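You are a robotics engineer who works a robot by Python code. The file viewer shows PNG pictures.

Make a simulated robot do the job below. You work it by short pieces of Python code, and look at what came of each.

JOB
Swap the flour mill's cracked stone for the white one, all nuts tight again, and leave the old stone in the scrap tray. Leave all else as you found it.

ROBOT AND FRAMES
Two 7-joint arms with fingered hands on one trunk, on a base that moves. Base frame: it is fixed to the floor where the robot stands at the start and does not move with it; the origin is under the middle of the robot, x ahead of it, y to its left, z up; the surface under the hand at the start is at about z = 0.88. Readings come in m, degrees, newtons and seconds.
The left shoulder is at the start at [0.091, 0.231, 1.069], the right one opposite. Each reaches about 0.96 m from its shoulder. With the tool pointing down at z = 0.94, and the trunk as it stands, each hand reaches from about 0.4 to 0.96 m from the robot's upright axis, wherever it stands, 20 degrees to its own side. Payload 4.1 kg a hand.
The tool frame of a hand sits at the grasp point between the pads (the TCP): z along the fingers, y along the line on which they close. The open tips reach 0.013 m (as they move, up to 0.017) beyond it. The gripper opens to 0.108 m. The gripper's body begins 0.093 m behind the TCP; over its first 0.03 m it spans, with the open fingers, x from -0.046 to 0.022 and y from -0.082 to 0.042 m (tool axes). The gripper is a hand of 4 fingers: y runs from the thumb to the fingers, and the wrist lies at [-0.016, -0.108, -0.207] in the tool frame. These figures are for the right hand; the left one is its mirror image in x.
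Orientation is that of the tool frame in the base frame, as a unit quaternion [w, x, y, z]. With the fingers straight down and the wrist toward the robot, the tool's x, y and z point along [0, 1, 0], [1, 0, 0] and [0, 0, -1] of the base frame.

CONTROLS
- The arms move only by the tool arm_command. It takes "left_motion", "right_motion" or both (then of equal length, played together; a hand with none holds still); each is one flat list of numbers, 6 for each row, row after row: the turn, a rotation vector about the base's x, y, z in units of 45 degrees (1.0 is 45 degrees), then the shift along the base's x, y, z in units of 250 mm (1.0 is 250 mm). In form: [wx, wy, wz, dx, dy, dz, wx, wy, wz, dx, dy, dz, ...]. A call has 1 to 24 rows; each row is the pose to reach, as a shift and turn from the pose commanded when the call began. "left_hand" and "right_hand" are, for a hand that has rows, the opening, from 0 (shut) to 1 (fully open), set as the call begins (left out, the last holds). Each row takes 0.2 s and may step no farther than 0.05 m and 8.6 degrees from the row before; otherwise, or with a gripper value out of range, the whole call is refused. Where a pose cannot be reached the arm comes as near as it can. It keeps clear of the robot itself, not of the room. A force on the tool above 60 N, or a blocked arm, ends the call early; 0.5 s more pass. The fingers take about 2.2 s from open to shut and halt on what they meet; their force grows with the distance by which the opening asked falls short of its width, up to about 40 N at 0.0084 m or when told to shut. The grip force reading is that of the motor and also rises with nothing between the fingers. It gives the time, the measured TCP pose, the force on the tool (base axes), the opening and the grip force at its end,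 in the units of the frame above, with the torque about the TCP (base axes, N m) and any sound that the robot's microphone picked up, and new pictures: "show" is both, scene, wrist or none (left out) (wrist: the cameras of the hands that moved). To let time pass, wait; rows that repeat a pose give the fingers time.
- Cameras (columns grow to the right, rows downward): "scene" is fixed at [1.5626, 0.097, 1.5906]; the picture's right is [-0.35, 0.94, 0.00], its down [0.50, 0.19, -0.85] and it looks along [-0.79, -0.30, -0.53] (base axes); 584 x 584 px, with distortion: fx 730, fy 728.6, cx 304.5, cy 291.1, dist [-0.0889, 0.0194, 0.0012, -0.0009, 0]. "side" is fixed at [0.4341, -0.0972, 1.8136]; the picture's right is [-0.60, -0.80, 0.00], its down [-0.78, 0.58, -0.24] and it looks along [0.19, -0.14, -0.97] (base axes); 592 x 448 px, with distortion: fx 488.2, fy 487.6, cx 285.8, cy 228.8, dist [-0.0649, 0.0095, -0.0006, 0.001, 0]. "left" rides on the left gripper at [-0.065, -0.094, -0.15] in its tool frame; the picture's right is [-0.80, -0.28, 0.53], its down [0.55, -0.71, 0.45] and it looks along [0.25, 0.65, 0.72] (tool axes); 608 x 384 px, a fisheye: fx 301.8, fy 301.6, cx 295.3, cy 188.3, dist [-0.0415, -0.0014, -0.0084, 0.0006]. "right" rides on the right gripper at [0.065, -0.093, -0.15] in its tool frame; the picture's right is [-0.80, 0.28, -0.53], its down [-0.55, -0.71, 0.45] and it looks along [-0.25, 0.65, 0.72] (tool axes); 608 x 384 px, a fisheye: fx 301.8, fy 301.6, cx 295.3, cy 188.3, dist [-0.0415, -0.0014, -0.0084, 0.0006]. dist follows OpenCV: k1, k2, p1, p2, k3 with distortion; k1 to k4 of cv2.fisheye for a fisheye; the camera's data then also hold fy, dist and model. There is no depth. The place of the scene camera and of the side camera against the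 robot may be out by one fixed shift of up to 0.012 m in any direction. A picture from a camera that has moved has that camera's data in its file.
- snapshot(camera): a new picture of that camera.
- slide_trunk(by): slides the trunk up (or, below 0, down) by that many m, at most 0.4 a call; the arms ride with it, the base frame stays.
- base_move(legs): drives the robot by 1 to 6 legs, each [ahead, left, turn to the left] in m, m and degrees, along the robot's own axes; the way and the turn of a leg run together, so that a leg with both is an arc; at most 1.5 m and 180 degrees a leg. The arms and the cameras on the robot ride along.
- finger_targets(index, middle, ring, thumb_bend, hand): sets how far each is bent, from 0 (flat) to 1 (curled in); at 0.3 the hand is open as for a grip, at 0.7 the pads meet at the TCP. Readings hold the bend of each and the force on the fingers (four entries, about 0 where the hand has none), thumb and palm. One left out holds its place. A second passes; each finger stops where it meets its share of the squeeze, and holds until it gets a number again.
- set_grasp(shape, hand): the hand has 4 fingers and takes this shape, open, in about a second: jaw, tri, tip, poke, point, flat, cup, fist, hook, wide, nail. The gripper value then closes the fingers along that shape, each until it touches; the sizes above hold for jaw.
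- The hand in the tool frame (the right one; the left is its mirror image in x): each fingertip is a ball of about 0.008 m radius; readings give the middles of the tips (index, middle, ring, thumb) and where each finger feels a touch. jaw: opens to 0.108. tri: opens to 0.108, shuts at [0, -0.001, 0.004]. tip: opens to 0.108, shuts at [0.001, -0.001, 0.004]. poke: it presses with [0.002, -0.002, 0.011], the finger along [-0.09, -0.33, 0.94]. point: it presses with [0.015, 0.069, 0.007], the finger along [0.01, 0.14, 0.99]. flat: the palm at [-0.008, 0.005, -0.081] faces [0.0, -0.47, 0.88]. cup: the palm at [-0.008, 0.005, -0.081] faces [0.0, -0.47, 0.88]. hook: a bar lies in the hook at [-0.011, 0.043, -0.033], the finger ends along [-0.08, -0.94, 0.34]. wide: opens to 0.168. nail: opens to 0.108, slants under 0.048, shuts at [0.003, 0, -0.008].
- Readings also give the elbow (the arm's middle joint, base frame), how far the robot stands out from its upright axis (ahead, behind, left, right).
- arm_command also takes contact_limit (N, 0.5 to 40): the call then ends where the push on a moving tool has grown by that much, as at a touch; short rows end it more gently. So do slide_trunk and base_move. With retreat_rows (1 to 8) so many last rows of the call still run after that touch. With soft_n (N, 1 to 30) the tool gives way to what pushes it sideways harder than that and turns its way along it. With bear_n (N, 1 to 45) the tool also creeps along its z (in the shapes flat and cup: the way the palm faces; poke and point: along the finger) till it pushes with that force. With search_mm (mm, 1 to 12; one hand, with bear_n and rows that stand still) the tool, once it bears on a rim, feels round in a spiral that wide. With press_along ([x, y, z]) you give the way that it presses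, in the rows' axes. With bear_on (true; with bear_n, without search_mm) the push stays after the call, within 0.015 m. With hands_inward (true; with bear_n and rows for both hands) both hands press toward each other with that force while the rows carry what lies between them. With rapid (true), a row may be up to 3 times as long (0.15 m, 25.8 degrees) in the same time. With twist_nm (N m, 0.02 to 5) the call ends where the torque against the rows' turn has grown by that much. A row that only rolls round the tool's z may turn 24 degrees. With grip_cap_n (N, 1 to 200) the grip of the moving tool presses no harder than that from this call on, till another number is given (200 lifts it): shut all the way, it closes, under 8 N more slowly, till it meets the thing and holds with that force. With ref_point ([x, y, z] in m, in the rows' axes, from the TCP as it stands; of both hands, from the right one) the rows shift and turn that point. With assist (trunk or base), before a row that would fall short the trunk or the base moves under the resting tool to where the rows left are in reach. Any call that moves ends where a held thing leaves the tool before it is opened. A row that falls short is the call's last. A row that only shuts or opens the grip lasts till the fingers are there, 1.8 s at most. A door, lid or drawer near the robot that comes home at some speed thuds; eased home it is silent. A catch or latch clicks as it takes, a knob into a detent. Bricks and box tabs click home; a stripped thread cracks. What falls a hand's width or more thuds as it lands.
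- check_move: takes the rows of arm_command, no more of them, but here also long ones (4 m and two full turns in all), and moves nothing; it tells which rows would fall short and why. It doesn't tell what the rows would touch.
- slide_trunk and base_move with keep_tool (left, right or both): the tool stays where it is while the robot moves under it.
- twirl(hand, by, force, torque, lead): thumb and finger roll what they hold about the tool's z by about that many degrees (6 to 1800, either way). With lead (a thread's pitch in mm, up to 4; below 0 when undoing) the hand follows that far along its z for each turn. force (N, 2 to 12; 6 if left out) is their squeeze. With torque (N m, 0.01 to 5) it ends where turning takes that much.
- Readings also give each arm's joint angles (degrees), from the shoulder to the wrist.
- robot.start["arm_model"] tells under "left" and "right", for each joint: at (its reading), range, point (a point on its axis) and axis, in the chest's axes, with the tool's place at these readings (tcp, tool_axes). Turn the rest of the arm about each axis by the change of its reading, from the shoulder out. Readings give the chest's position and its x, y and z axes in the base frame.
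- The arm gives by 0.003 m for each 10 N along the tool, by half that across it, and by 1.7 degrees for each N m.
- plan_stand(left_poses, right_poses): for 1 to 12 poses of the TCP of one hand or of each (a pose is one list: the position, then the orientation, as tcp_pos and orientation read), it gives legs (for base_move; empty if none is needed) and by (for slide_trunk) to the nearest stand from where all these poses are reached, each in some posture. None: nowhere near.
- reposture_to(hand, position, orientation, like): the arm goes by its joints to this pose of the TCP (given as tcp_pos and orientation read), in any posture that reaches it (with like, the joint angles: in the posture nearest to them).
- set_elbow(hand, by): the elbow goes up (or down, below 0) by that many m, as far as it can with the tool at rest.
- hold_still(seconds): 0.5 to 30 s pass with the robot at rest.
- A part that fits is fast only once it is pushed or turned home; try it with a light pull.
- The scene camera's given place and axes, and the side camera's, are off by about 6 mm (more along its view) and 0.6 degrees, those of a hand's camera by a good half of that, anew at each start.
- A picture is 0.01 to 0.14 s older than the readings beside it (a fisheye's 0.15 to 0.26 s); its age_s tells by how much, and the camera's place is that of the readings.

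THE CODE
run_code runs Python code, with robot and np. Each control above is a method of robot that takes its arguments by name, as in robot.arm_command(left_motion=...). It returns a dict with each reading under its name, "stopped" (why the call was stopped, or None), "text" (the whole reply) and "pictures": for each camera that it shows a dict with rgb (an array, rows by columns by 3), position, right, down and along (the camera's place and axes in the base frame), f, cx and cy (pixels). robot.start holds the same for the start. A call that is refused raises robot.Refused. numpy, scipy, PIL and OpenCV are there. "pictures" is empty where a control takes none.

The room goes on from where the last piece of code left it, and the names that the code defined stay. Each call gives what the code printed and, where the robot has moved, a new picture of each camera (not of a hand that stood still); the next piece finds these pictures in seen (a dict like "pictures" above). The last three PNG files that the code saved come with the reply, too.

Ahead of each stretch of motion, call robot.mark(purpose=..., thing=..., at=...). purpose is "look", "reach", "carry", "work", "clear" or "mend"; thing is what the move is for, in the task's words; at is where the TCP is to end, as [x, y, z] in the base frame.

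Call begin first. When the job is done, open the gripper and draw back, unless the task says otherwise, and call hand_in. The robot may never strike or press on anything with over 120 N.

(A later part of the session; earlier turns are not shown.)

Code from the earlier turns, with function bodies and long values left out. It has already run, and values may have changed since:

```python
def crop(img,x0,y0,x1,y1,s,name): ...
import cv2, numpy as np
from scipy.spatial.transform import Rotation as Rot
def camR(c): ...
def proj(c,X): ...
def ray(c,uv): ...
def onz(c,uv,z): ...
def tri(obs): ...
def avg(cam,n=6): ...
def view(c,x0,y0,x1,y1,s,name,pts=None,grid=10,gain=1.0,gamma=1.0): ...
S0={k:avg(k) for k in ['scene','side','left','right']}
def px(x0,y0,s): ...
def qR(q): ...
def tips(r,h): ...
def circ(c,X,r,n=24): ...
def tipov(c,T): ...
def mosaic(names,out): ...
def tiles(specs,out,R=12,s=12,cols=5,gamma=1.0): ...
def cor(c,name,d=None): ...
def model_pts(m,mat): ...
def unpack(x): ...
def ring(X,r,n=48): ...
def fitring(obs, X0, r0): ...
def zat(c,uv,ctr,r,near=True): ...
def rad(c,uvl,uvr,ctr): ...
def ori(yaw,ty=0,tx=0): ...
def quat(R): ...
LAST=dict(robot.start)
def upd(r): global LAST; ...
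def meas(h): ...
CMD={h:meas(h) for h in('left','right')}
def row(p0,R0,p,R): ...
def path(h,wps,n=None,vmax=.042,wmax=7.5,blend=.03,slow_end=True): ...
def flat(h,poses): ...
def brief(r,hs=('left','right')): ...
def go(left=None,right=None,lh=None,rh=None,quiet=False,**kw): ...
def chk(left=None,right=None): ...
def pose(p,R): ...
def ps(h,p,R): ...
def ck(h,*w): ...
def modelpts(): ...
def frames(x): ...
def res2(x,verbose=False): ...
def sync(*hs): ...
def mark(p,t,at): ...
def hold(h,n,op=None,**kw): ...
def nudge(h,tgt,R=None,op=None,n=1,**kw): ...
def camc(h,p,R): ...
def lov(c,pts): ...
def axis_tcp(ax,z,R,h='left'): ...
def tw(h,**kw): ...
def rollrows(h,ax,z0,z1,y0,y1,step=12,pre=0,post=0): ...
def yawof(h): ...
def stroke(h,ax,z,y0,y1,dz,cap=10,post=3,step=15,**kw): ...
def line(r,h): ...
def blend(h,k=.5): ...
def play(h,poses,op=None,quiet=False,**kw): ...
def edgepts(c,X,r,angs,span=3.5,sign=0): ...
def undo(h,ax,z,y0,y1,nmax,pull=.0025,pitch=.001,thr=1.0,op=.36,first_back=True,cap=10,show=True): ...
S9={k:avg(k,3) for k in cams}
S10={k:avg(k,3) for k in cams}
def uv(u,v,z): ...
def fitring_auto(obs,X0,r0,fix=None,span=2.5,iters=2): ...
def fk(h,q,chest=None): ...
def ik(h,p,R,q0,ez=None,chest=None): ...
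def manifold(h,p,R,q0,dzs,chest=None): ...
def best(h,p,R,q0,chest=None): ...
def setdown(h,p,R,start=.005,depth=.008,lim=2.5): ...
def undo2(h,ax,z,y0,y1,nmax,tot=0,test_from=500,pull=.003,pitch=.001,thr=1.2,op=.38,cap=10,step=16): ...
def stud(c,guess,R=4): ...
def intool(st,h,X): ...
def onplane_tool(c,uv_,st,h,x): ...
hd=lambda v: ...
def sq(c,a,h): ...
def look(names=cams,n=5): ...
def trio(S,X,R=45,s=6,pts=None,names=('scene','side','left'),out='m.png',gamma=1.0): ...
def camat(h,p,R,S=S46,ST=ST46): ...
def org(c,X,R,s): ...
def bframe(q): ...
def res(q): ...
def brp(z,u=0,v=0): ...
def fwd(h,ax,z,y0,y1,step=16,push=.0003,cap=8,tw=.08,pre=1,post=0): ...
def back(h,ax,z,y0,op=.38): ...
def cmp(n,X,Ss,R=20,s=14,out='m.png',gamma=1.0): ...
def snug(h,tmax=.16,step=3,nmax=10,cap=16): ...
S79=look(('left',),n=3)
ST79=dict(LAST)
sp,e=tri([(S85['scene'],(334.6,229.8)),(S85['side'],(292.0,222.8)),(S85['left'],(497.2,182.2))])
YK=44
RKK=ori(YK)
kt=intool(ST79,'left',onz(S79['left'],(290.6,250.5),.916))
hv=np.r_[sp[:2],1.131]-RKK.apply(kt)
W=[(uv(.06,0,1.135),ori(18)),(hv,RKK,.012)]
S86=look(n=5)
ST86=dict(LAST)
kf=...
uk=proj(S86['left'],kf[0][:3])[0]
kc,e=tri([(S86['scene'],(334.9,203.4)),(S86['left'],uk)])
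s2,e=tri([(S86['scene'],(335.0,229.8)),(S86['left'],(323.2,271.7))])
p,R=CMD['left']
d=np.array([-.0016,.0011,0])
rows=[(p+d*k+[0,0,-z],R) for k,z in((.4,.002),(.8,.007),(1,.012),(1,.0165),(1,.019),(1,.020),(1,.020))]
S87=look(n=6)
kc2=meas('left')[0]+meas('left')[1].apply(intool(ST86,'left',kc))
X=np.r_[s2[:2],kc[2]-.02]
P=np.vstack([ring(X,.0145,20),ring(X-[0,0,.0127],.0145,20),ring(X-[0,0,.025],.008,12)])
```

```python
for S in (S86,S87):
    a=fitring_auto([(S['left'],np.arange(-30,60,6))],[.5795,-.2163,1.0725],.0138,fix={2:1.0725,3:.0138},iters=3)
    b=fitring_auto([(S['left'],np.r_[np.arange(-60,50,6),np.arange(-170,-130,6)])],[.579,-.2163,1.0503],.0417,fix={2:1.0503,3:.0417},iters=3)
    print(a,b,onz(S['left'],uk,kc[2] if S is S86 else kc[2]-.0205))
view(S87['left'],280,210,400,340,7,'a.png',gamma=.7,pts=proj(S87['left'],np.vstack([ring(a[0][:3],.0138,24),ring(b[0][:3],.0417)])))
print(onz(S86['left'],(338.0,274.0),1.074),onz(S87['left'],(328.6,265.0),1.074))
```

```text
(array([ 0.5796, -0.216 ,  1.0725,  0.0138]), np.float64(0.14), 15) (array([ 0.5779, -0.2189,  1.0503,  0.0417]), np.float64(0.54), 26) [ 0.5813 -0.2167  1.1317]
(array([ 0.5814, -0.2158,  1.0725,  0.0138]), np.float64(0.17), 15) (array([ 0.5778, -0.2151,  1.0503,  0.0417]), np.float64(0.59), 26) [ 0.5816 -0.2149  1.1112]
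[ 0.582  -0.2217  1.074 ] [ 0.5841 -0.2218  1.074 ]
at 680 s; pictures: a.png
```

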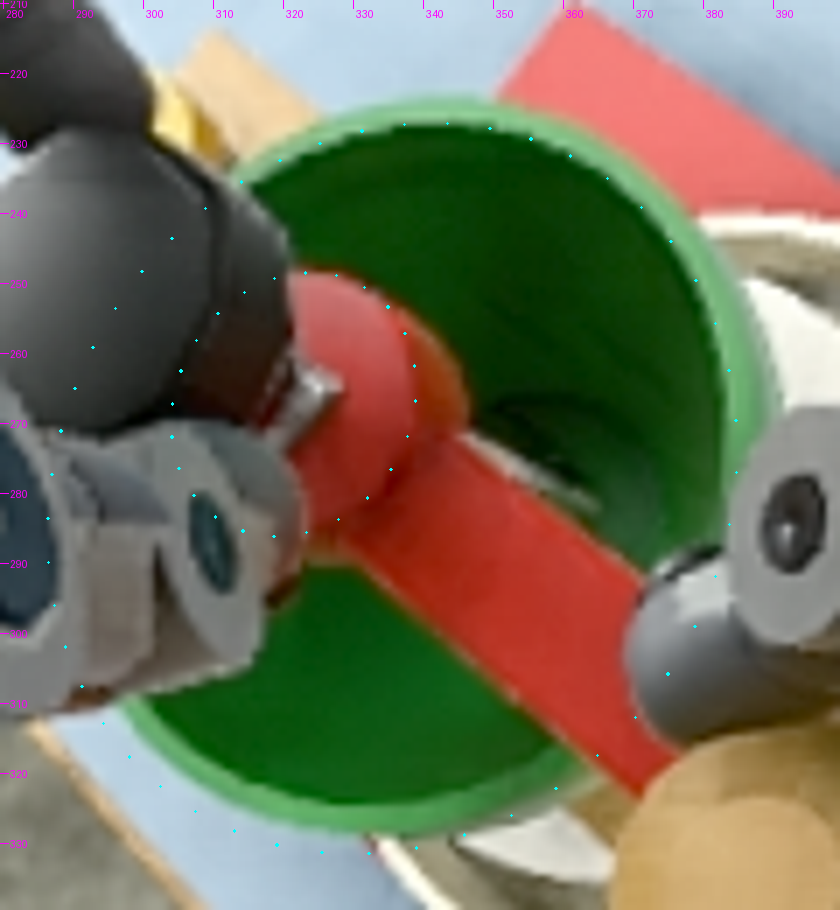

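```python
p,R=CMD['left']
r=play('left',[(p-[0,0,z],R) for z in np.arange(.001,.0121,.001)],contact_limit=2.0)
S88=look(('scene','left'),n=5);ST88=dict(LAST)
view(S88['left'],260,210,360,310,8,'/tmp/a.jpg',gamma=.7);view(S9['left'],260,210,360,310,8,'/tmp/b.jpg',gamma=.7);mosaic(['/tmp/a.jpg','/tmp/b.jpg'],'a.png')
cmp('scene',sp,[S0,S9,S88],R=20,s=14,gamma=.6)
```

```text
t=682.8 stopped=stopped in row 12 (left hand): the force on the tool changed by as much as was asked; the commanded pose now lies on the row's line, as far along as the tool got
 left: p=[0.5809, -0.2186, 1.1003] yaw=43.9 z=[-0.001 -0.002 -1.   ] F=[0.7, -0.6, 1.0] T=[0.01, 0.02, 0.0] gap=0.0276 gf=5.5 ff=[5.7, 0.0, 0.1, 0.0, 5.4, 0.1]
at 683 s; pictures: scene, left, side, a.png, m.png
```

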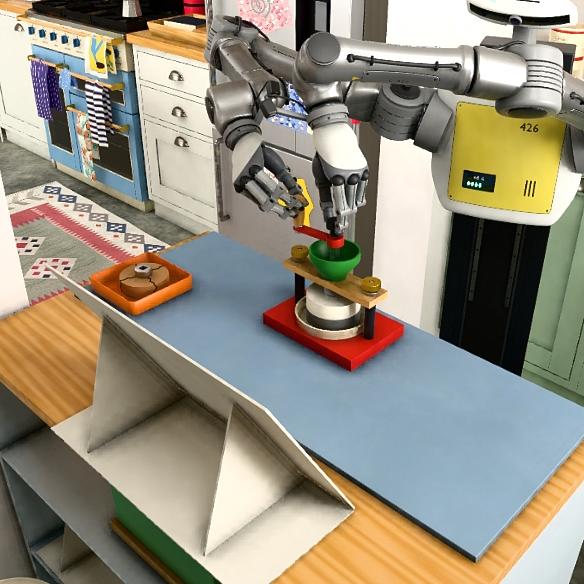

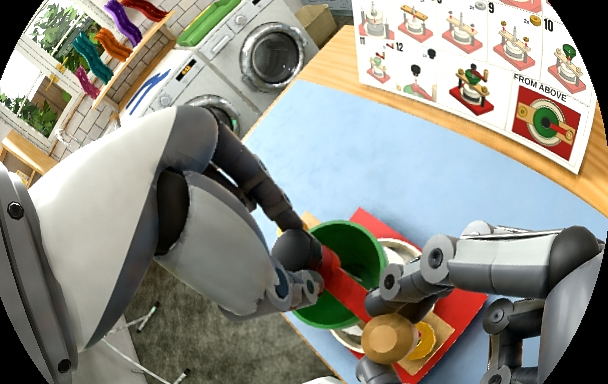

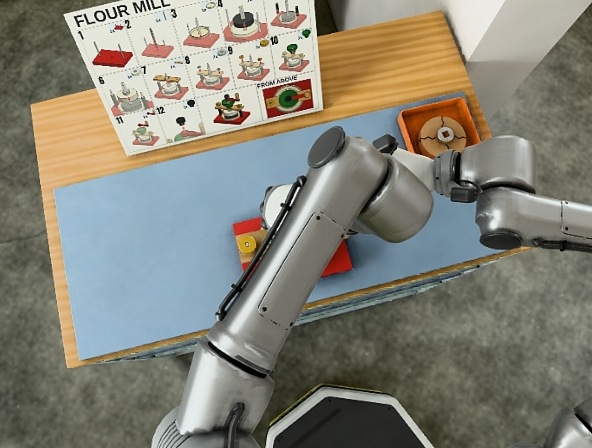

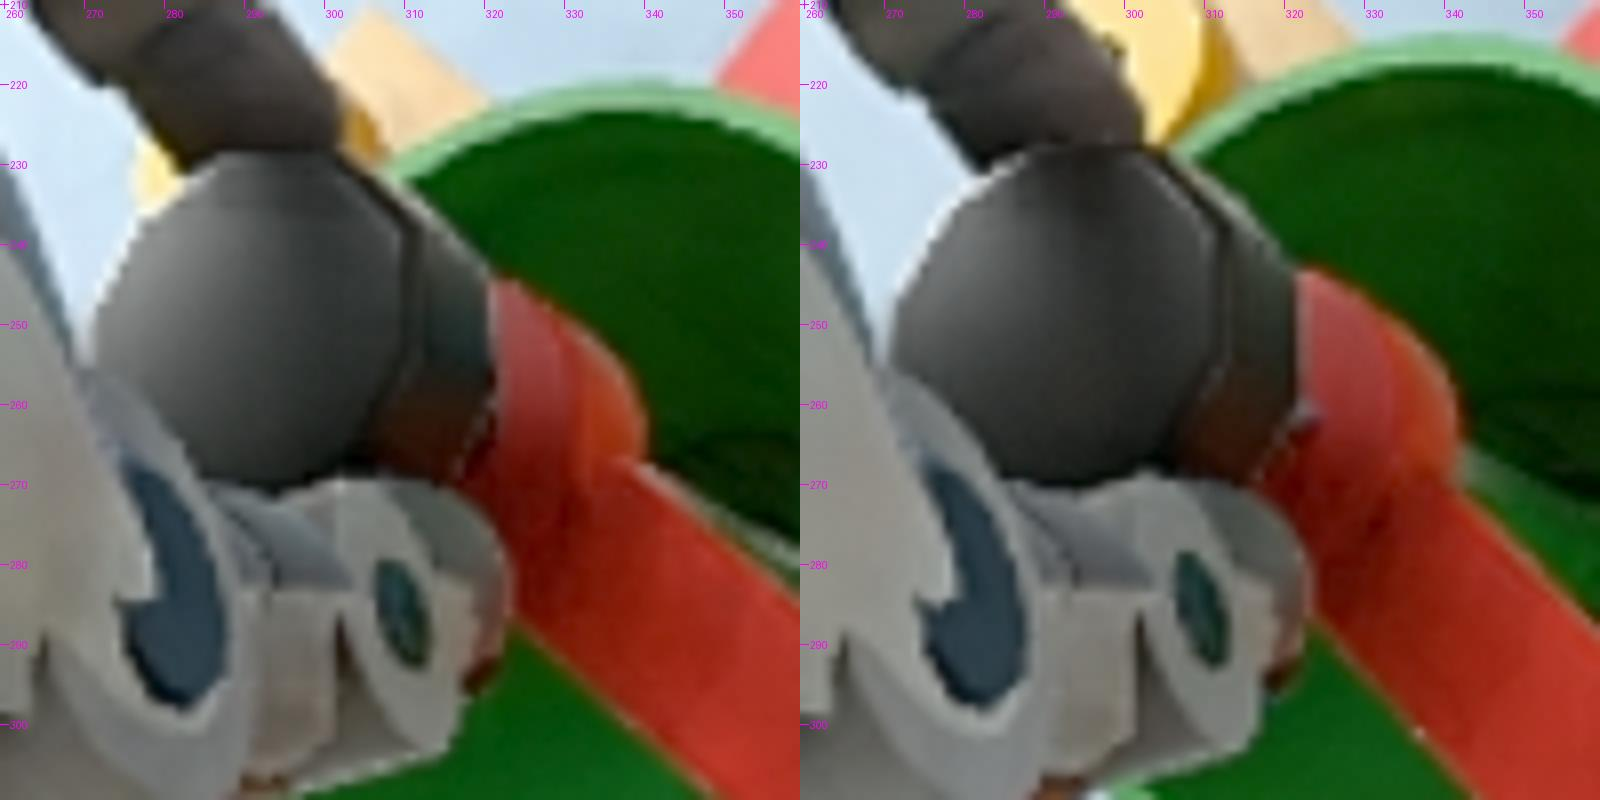

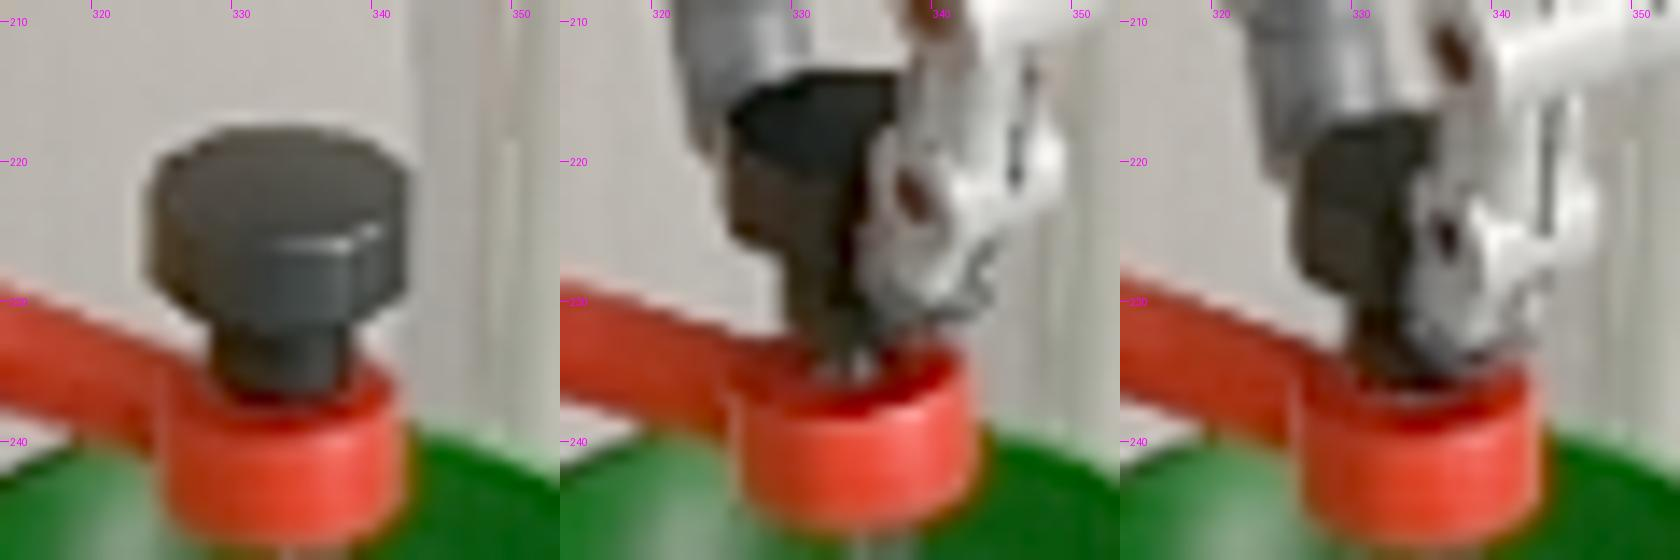

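```python
p,R=CMD['left'];axK=(p+R.apply([.003,0,0]))[:2];print(axK)
mark('work','knob',np.r_[axK,1.097])
ys=np.r_[38,np.linspace(26,-54,7),-60]
rows=[(np.r_[axK,p[2]-.0008*(44-y)/104]-ori(y).apply([.003,0,0]),ori(y)) for y in ys]
r=play('left',rows,op=0.0,grip_cap_n=10,quiet=True,twist_nm=.08);line(r,'left');print(r['left_contact_force'],r['right_contact_force'])
tot=104;z=1.0963;axK=(axK+np.array([.5797,-.2160]))/2
for i in range(3):
    if r['stopped']:break
    back('left',axK,z,44);r=fwd('left',axK,z,44,-60,step=17);tot+=44-yawof('left');z-=.0003;print('      right',r['right_contact_force'])
S89=look(('scene','left','right'),n=5);ST89=dict(LAST)
view(S89['left'],260,210,360,310,8,'a.png',gamma=.7)
cmp('scene',sp,[S0,S88,S89],R=20,s=14,gamma=.6);view(S89['right'],185,180,275,270,9,'c.png',gamma=.7)
```

```text
[ 0.5788 -0.2164]
685.1 None [0.5781, -0.2163, 1.0994] -60.1 gap 0.0275 ff 10.2 mean None T [0.01, 0.03, -0.01] []
[-0.1, -1.8, -0.5] [0.3, 1.8, -1.9]
690.3 None [0.5803, -0.2158, 1.1] -60.1 gap 0.024 ff 8.5 mean None T [-0.03, -0.01, -0.01] []
      F [0.5, -1.6, 2.0] tips [0.0002, 0.0201, 0.0052] [0.0011, -0.0216, 0.0024]
      right [0.5, 1.2, -1.4]
695.8 None [0.5787, -0.2163, 1.0987] -60.2 gap 0.0265 ff 7.3 mean None T [0.0, 0.04, 0.04] []
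      F [1.9, 0.1, 0.3] tips [0.0003, 0.0207, 0.0043] [0.0009, -0.0215, 0.0028]
      right [-1.0, 0.6, -1.2]
701.8 None [0.5781, -0.2158, 1.0983] -60.1 gap 0.0262 ff 8.0 mean None T [0.0, 0.04, 0.0] []
      F [0.6, 0.7, 1.9] tips [0.0003, 0.0191, 0.0042] [0.0016, -0.022, 0.0029]
      right [-0.4, 0.9, -1.6]
at 702 s; pictures: scene, left, side, a.png, m.png, c.png
```

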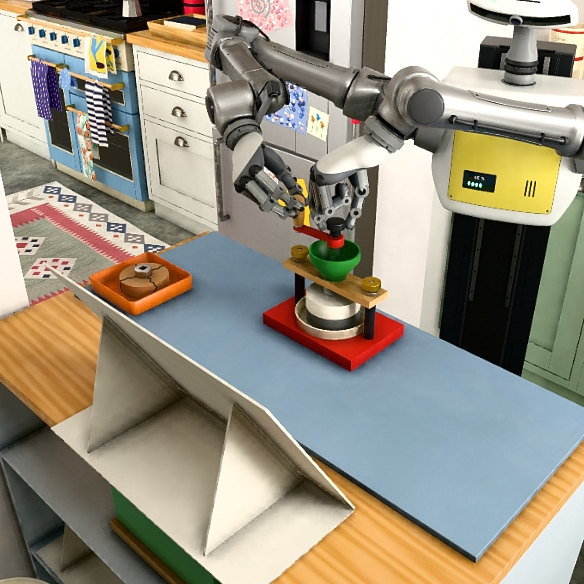

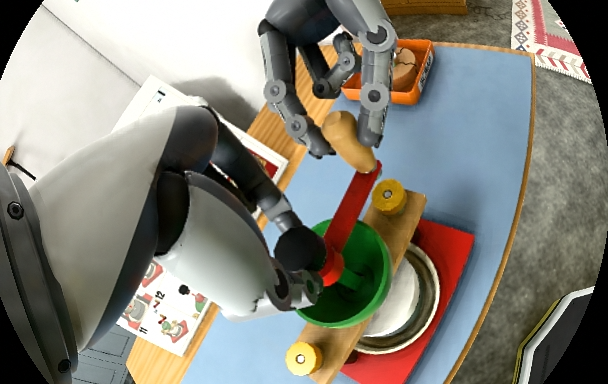

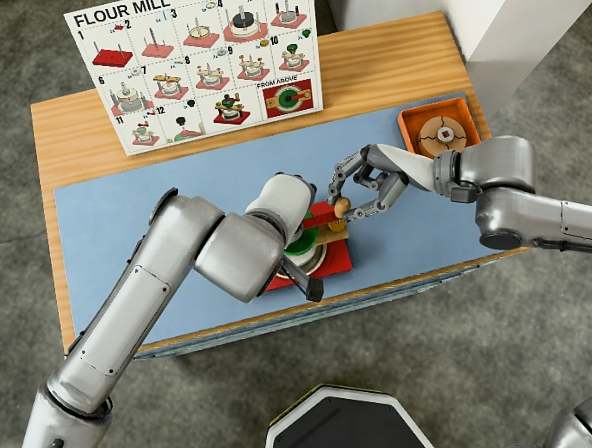

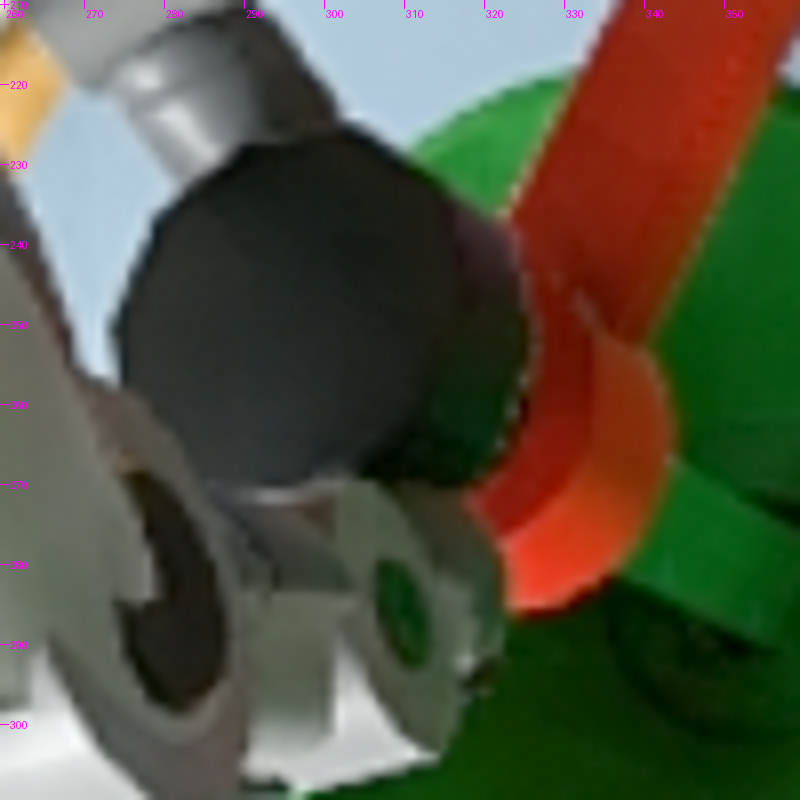

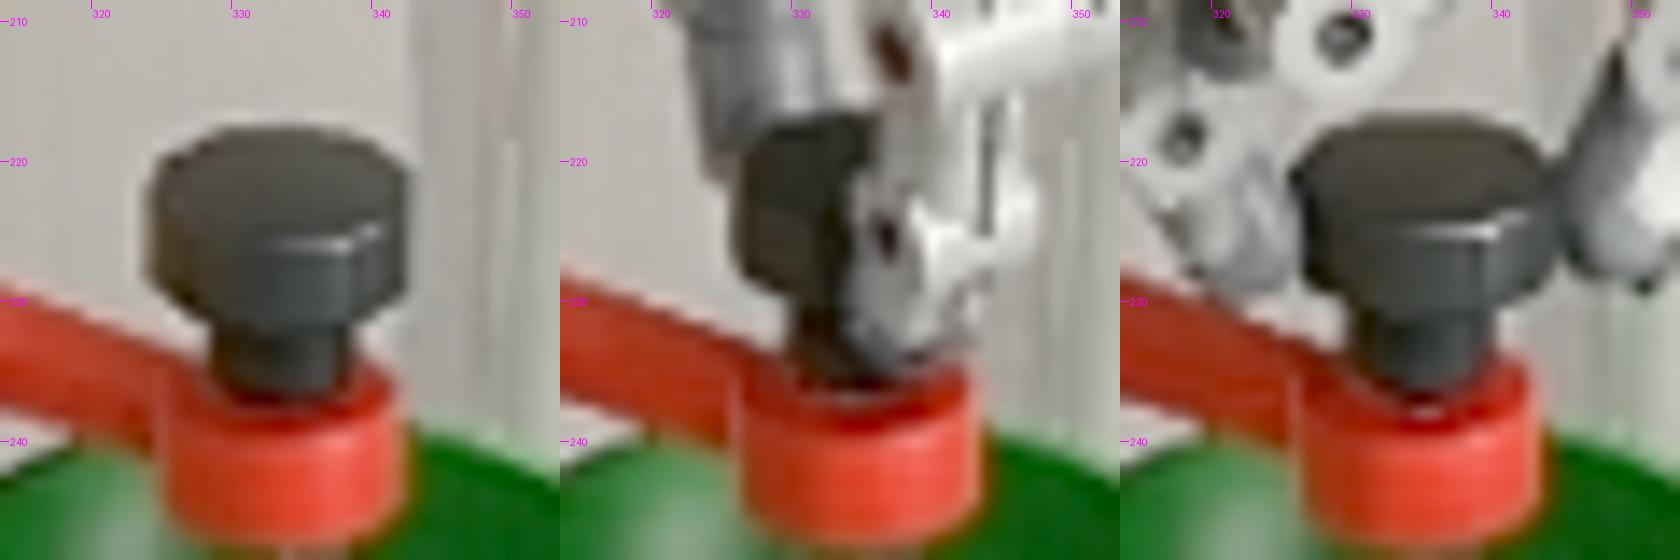

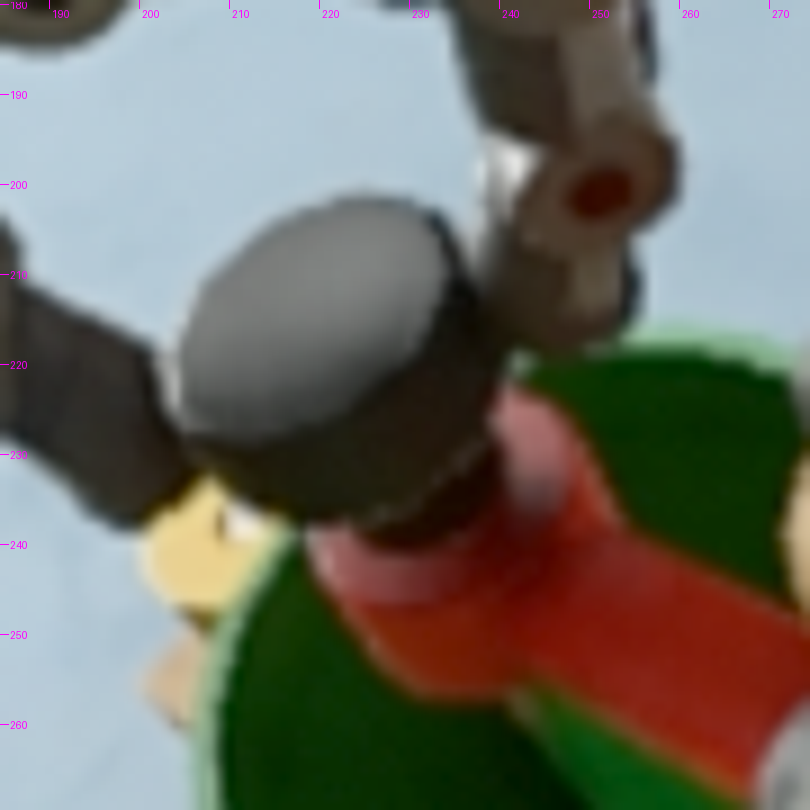

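```python
for i in range(11):
    r=back('left',axK,z,44)
    if r['stopped'] or 'out of reach' in r['text']:break
    r=fwd('left',axK,z,44,-60,step=17 if tot<900 else 11,tw=.07);tot+=44-yawof('left');z=max(z-.0003,1.0932);print('      ',round(tot),'right',r['right_contact_force'])
    if r['stopped'] or r['left_torque'][2]>=.085 or 'out of reach' in r['text']:break
S90=look(('scene','left','right'),n=5);ST90=dict(LAST)
view(S90['left'],260,210,360,310,8,'a.png',gamma=.7)
cmp('scene',sp,[S0,S89,S90],R=20,s=14,gamma=.6);view(S90['right'],185,180,275,270,9,'c.png',gamma=.7)
```

```text
708.1 None [0.5784, -0.2176, 1.0982] -60.2 gap 0.027 ff 8.0 mean None T [-0.01, -0.02, 0.02] []
      F [0.6, -1.5, -0.5] tips [-0.0001, 0.0201, 0.0039] [0.0009, -0.0236, 0.0027]
       521 right [0.8, 1.0, -2.7]
714.1 None [0.5794, -0.218, 1.099] -60.0 gap 0.0285 ff 7.0 mean None T [0.02, -0.03, -0.02] []
      F [-0.9, 1.1, 0.0] tips [-0.0009, 0.0218, 0.0042] [0.0003, -0.022, 0.0029]
       625 right [-0.1, 0.9, -1.3]
718.9 stopped in row 7 (left hand): the torque grew by the amount asked; the commanded pose is now the measured one [0.5763, -0.2188, 1.0971] -6.7 gap 0.0254 ff 7.9 mean None T [0.04, -0.04, 0.0] []
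      F [0.4, -0.1, 0.6] tips [0.0002, 0.0206, 0.0043] [0.0016, -0.0208, 0.0031]
       675 right [-1.4, -0.1, -2.4]
at 719 s; pictures: scene, left, side, a.png, m.png, c.png
```

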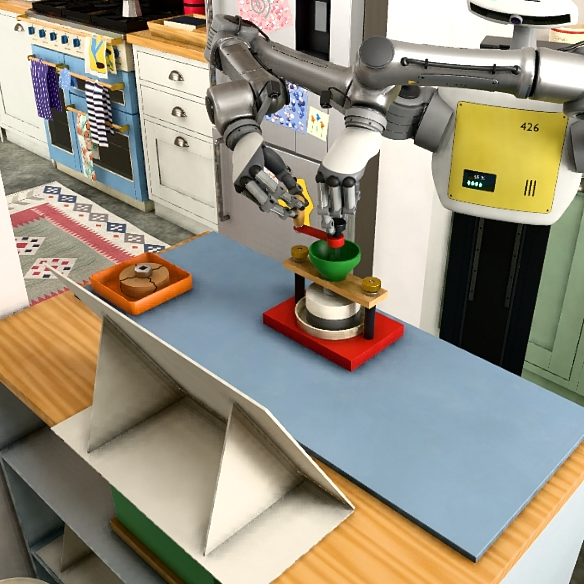

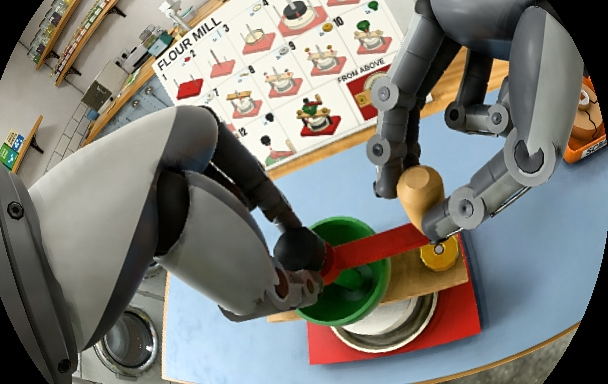

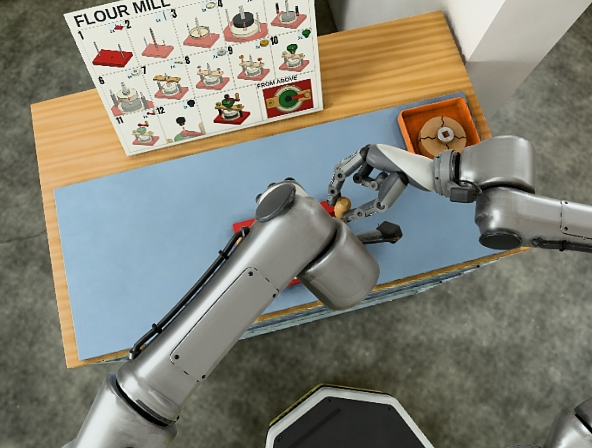

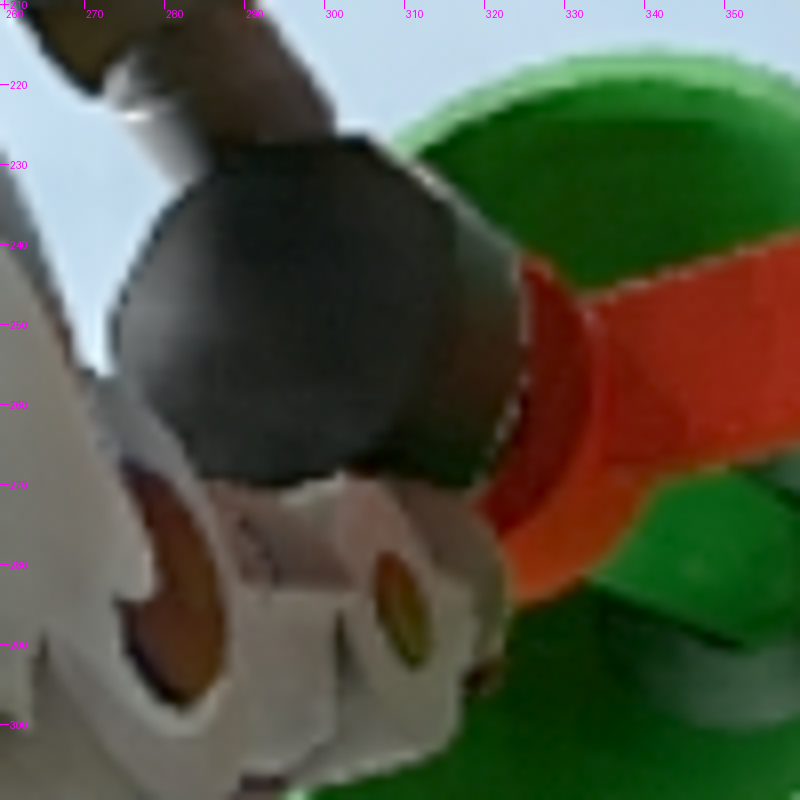

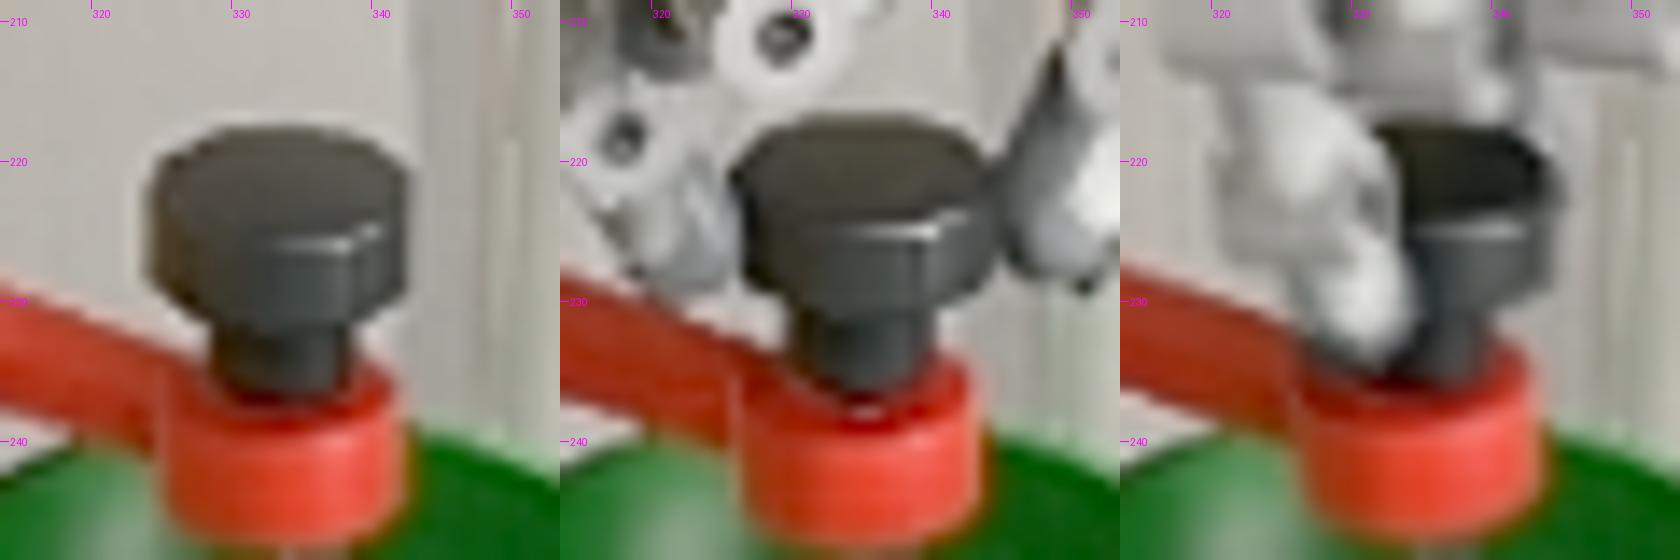

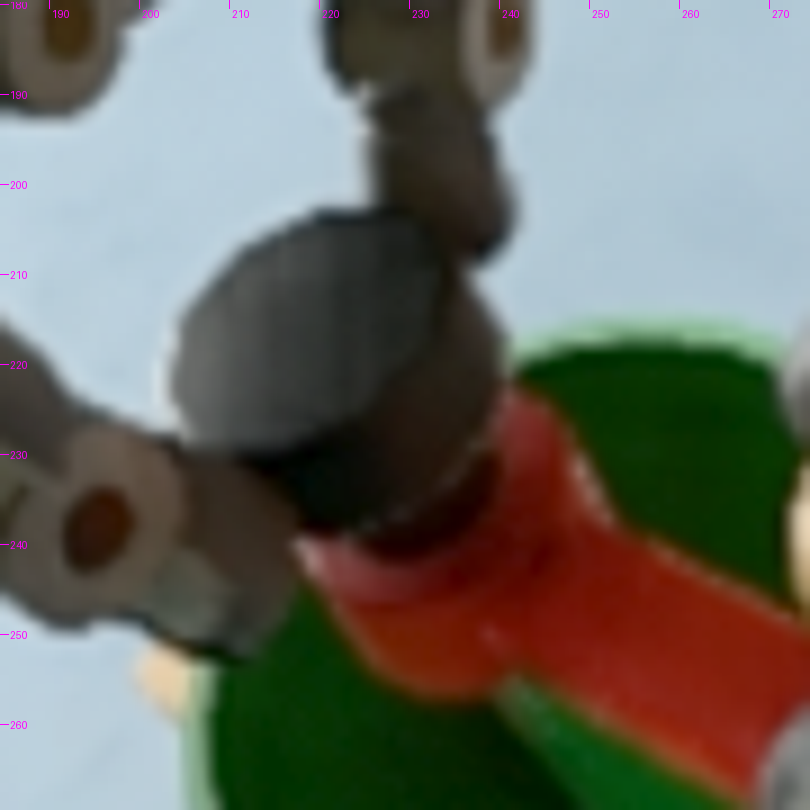

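```python
y=yawof('left');p,R=CMD['left']
rows=[(p+(axis_tcp(axK,z,ori(yy))-p)*k,Rot.from_rotvec([0,0,np.radians(yy-y)])*R) for yy,k in zip(np.linspace(y-5,-60,8),np.linspace(.1,1,8))]
r=play('left',rows,op=0.0,grip_cap_n=8,quiet=True,twist_nm=.09);line(r,'left');print(r['left_contact_force'],r['right_contact_force'],r['right_torque']);tot+=y-yawof('left')
```

```text
721.2 None [0.5803, -0.2144, 1.0974] -59.7 gap 0.0249 ff 9.3 mean None T [0.02, 0.04, 0.03] []
[-1.2, -3.4, 0.3] [0.9, 2.9, -3.6] [-0.03, -0.01, -0.01]
at 721 s; pictures: scene, left, side
```

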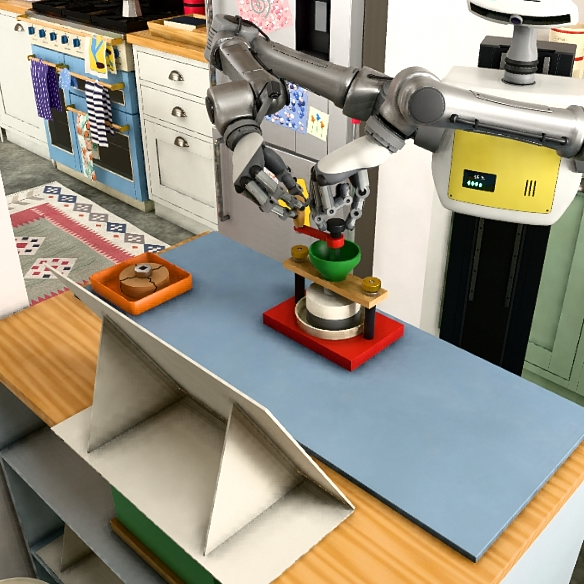

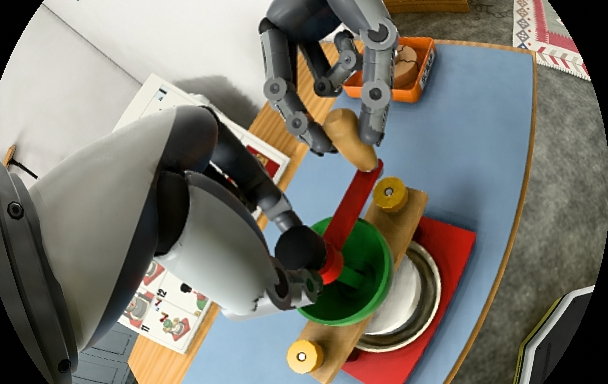

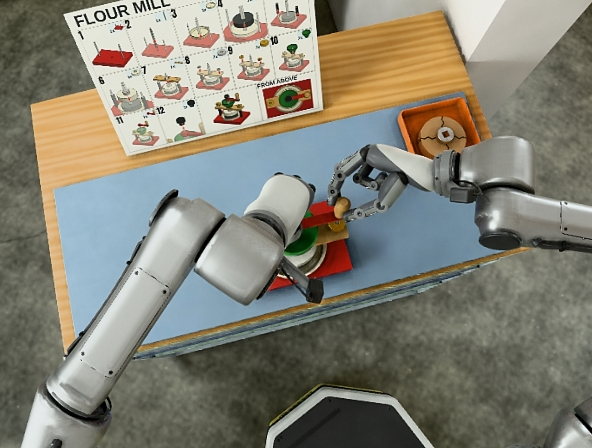

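```python
axK=axK+[0,-.0006]
for i in range(9):
    r=back('left',axK,z,44)
    if r['stopped'] or 'out of reach' in r['text']:break
    r=fwd('left',axK,z,44,-60,step=15 if tot<900 else 11,tw=.09);tot+=44-yawof('left');z=max(z-.0003,1.0932);print('      ',round(tot),'right',r['right_contact_force'],r['right_torque'])
    if r['stopped'] or r['left_torque'][2]>=.085 or 'out of reach' in r['text']:break
S91=look(('scene','left','right'),n=5);ST91=dict(LAST)
view(S91['left'],260,210,360,310,8,'a.png',gamma=.7)
cmp('scene',sp,[S0,S89,S91],R=20,s=14,gamma=.6);view(S91['right'],185,180,275,270,9,'c.png',gamma=.7)
```

```text
726.6 None [0.5792, -0.2156, 1.0976] -60.1 gap 0.0245 ff 7.9 mean None T [-0.03, -0.03, 0.03] []
      F [0.4, -2.2, -0.3] tips [0.0006, 0.02, 0.0035] [0.0008, -0.0238, 0.0027]
       832 right [0.0, 1.7, -3.6] [-0.03, 0.01, 0.07]
732.0 None [0.5806, -0.2164, 1.0977] -59.7 gap 0.0285 ff 7.7 mean None T [-0.05, 0.01, -0.01] []
      F [0.9, -1.9, -0.5] tips [-0.0003, 0.0202, 0.0038] [0.0008, -0.0223, 0.0029]
       936 right [-0.4, 1.4, -3.0] [-0.02, 0.0, -0.03]
738.1 None [0.5798, -0.2172, 1.0971] -60.1 gap 0.0241 ff 8.4 mean None T [-0.02, -0.03, 0.0] []
      F [1.0, -1.5, 1.2] tips [-0.0008, 0.0197, 0.0051] [0.0014, -0.0222, 0.0027]
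       1040 right [0.0, 2.5, -2.1] [-0.03, 0.01, -0.02]
745.2 None [0.5795, -0.2169, 1.0973] -59.9 gap 0.0266 ff 9.2 mean None T [-0.04, 0.0, 0.05] []
      F [-0.5, -2.2, 0.3] tips [-0.0006, 0.0198, 0.0039] [0.001, -0.0223, 0.0029]
       1144 right [0.3, 3.3, -3.2] [-0.07, 0.02, 0.03]
751.2 None [0.5789, -0.2162, 1.0962] -60.0 gap 0.0268 ff 3.9 mean None T [-0.01, 0.0, 0.01] []
      F [0.5, -1.7, 0.0] tips [0.0005, 0.0205, 0.0047] [0.0014, -0.0216, 0.0032]
       1248 right [-0.8, -0.4, -2.0] [-0.12, 0.02, 0.03]
756.3 stopped in row 8 (left hand): the torque grew by the amount asked; the commanded pose is now the measured one [0.5796, -0.219, 1.0971] -0.3 gap 0.0246 ff 7.6 mean None T [0.02, -0.03, -0.04] []
      F [-0.2, 1.9, 0.4] tips [-0.0004, 0.0209, 0.0041] [0.0008, -0.0223, 0.0034]
       1292 right [0.0, -1.3, -2.3] [-0.05, 0.05, 0.0]
at 756 s; pictures: scene, left, side, a.png, m.png, c.png
```

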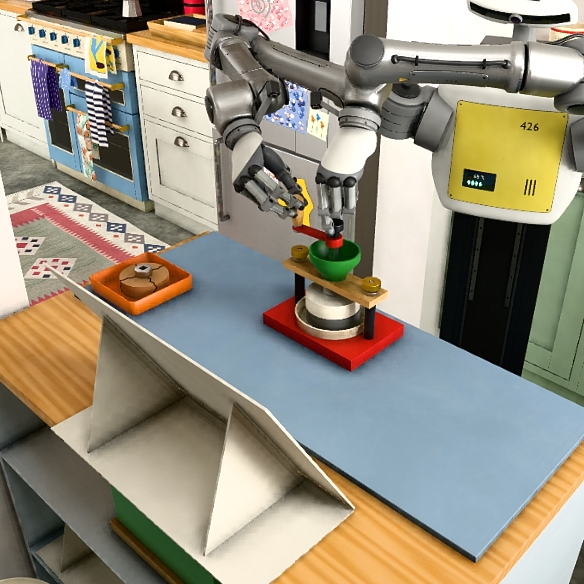

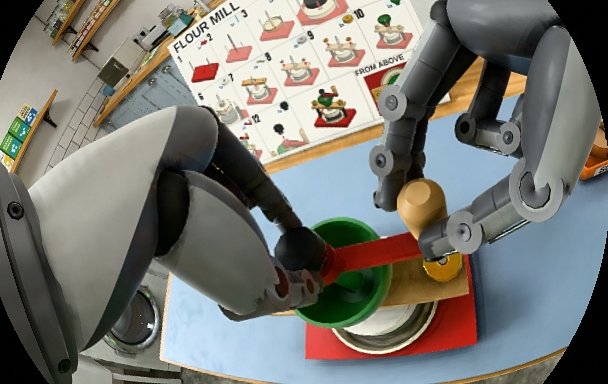

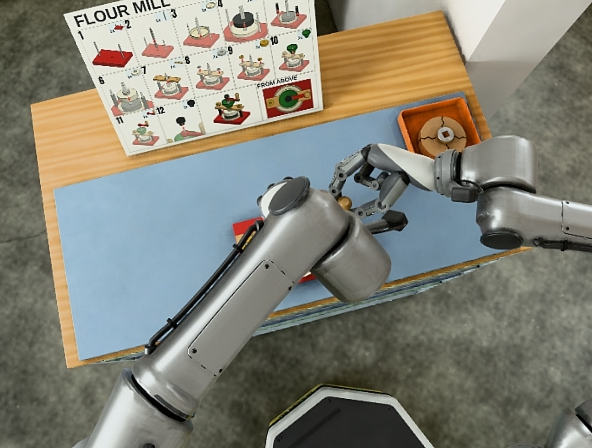

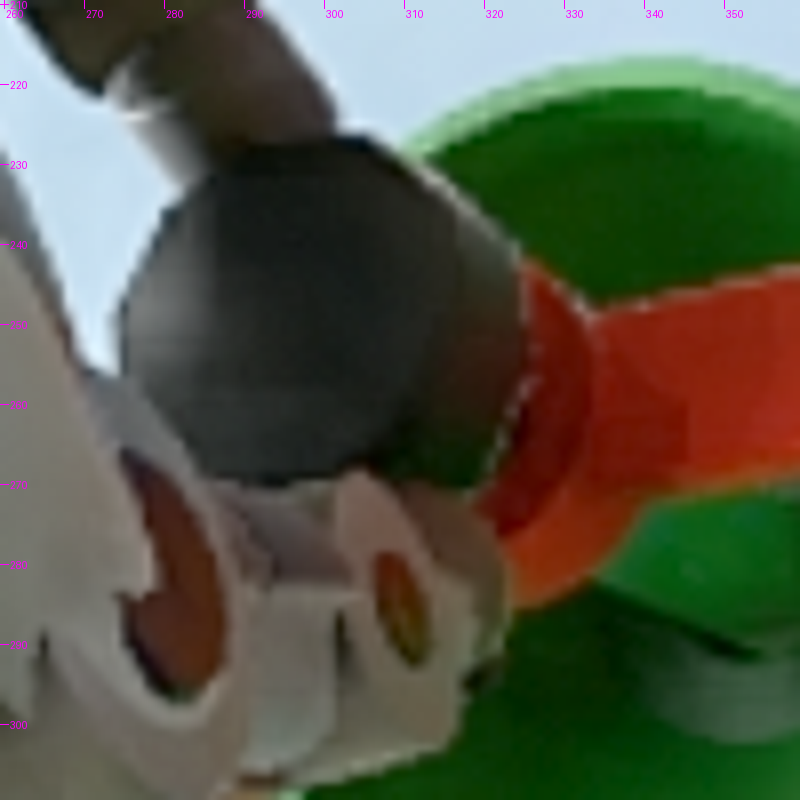

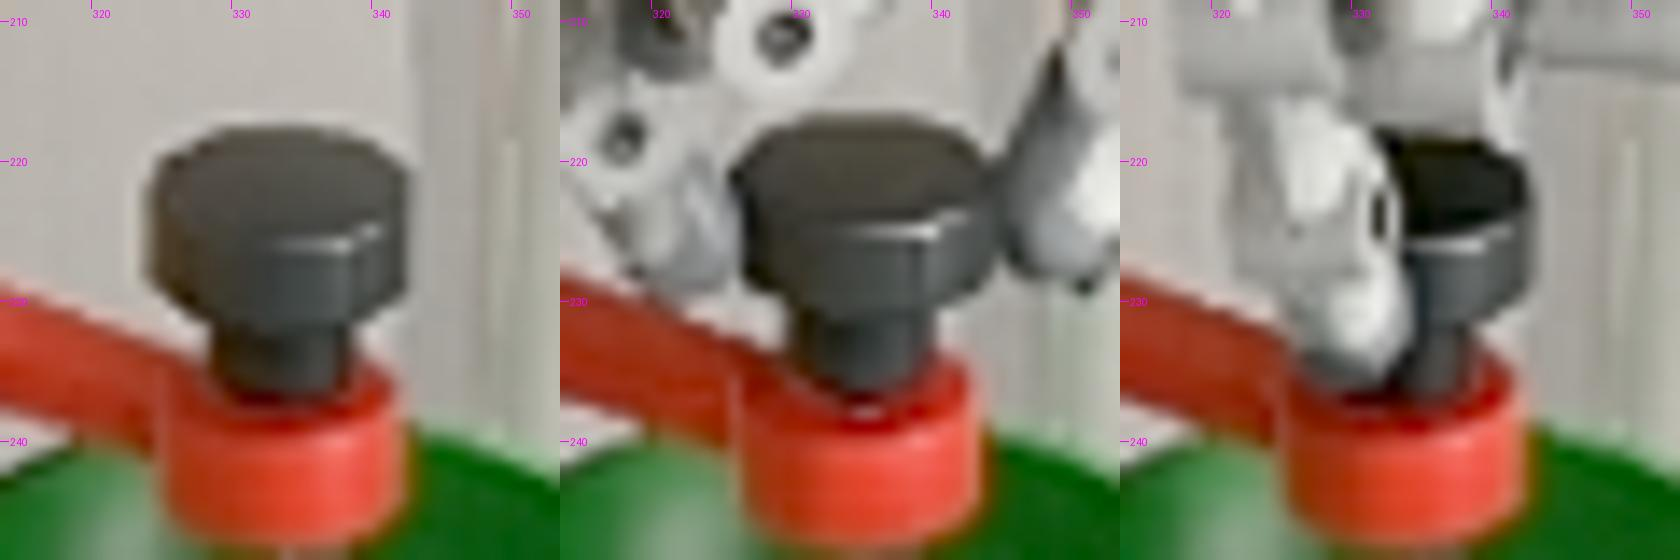

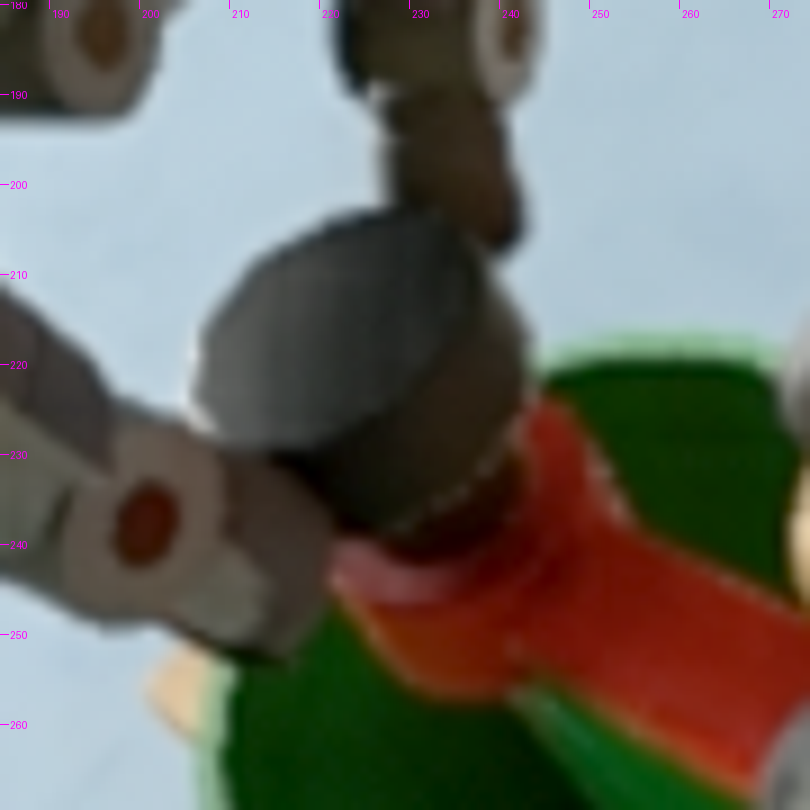

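```python
def snug2(h,tmax=.16,step=4,nmax=10,cap=16):
    p,R=CMD[h]
    for i in range(1,nmax+1):
        Rn=Rot.from_rotvec([0,0,-np.radians(step*i)])*R
        r=play(h,[(p,Rn)]*(2 if i==1 else 1),op=0.0,grip_cap_n=cap,quiet=True);line(r,h);print('       L',r['left_contact_force'],'R',r['right_contact_force'],r['right_torque'])
        if r[h+'_torque'][2]>=tmax or r['stopped']:break
snug2('left',tmax=.15,nmax=12)
S92=look(('scene','left','right'),n=4);ST92=dict(LAST)
view(S91['left'],260,210,360,310,8,'/tmp/a.jpg',gamma=.7);view(S92['left'],260,210,360,310,8,'/tmp/b.jpg',gamma=.7);mosaic(['/tmp/a.jpg','/tmp/b.jpg'],'a.png')
```

```text
757.2 None [0.5802, -0.2173, 1.0963] -4.1 gap 0.0231 ff 14.9 mean None T [0.03, 0.01, -0.03] []
       L [-0.7, 0.8, 0.8] R [1.2, -0.2, -1.6] [-0.09, 0.04, -0.06]
758.0 None [0.5801, -0.2182, 1.0966] -8.0 gap 0.0232 ff 15.0 mean None T [0.0, 0.02, 0.06] []
       L [-0.9, 1.0, 0.3] R [0.5, -0.7, -1.8] [-0.09, -0.03, -0.04]
758.7 None [0.5798, -0.2182, 1.0966] -11.9 gap 0.0231 ff 16.3 mean None T [-0.02, -0.03, 0.16] []
       L [-0.1, 0.1, 0.3] R [-0.4, -0.2, -1.5] [-0.09, -0.03, -0.05]
at 759 s; pictures: scene, left, side, a.png
```

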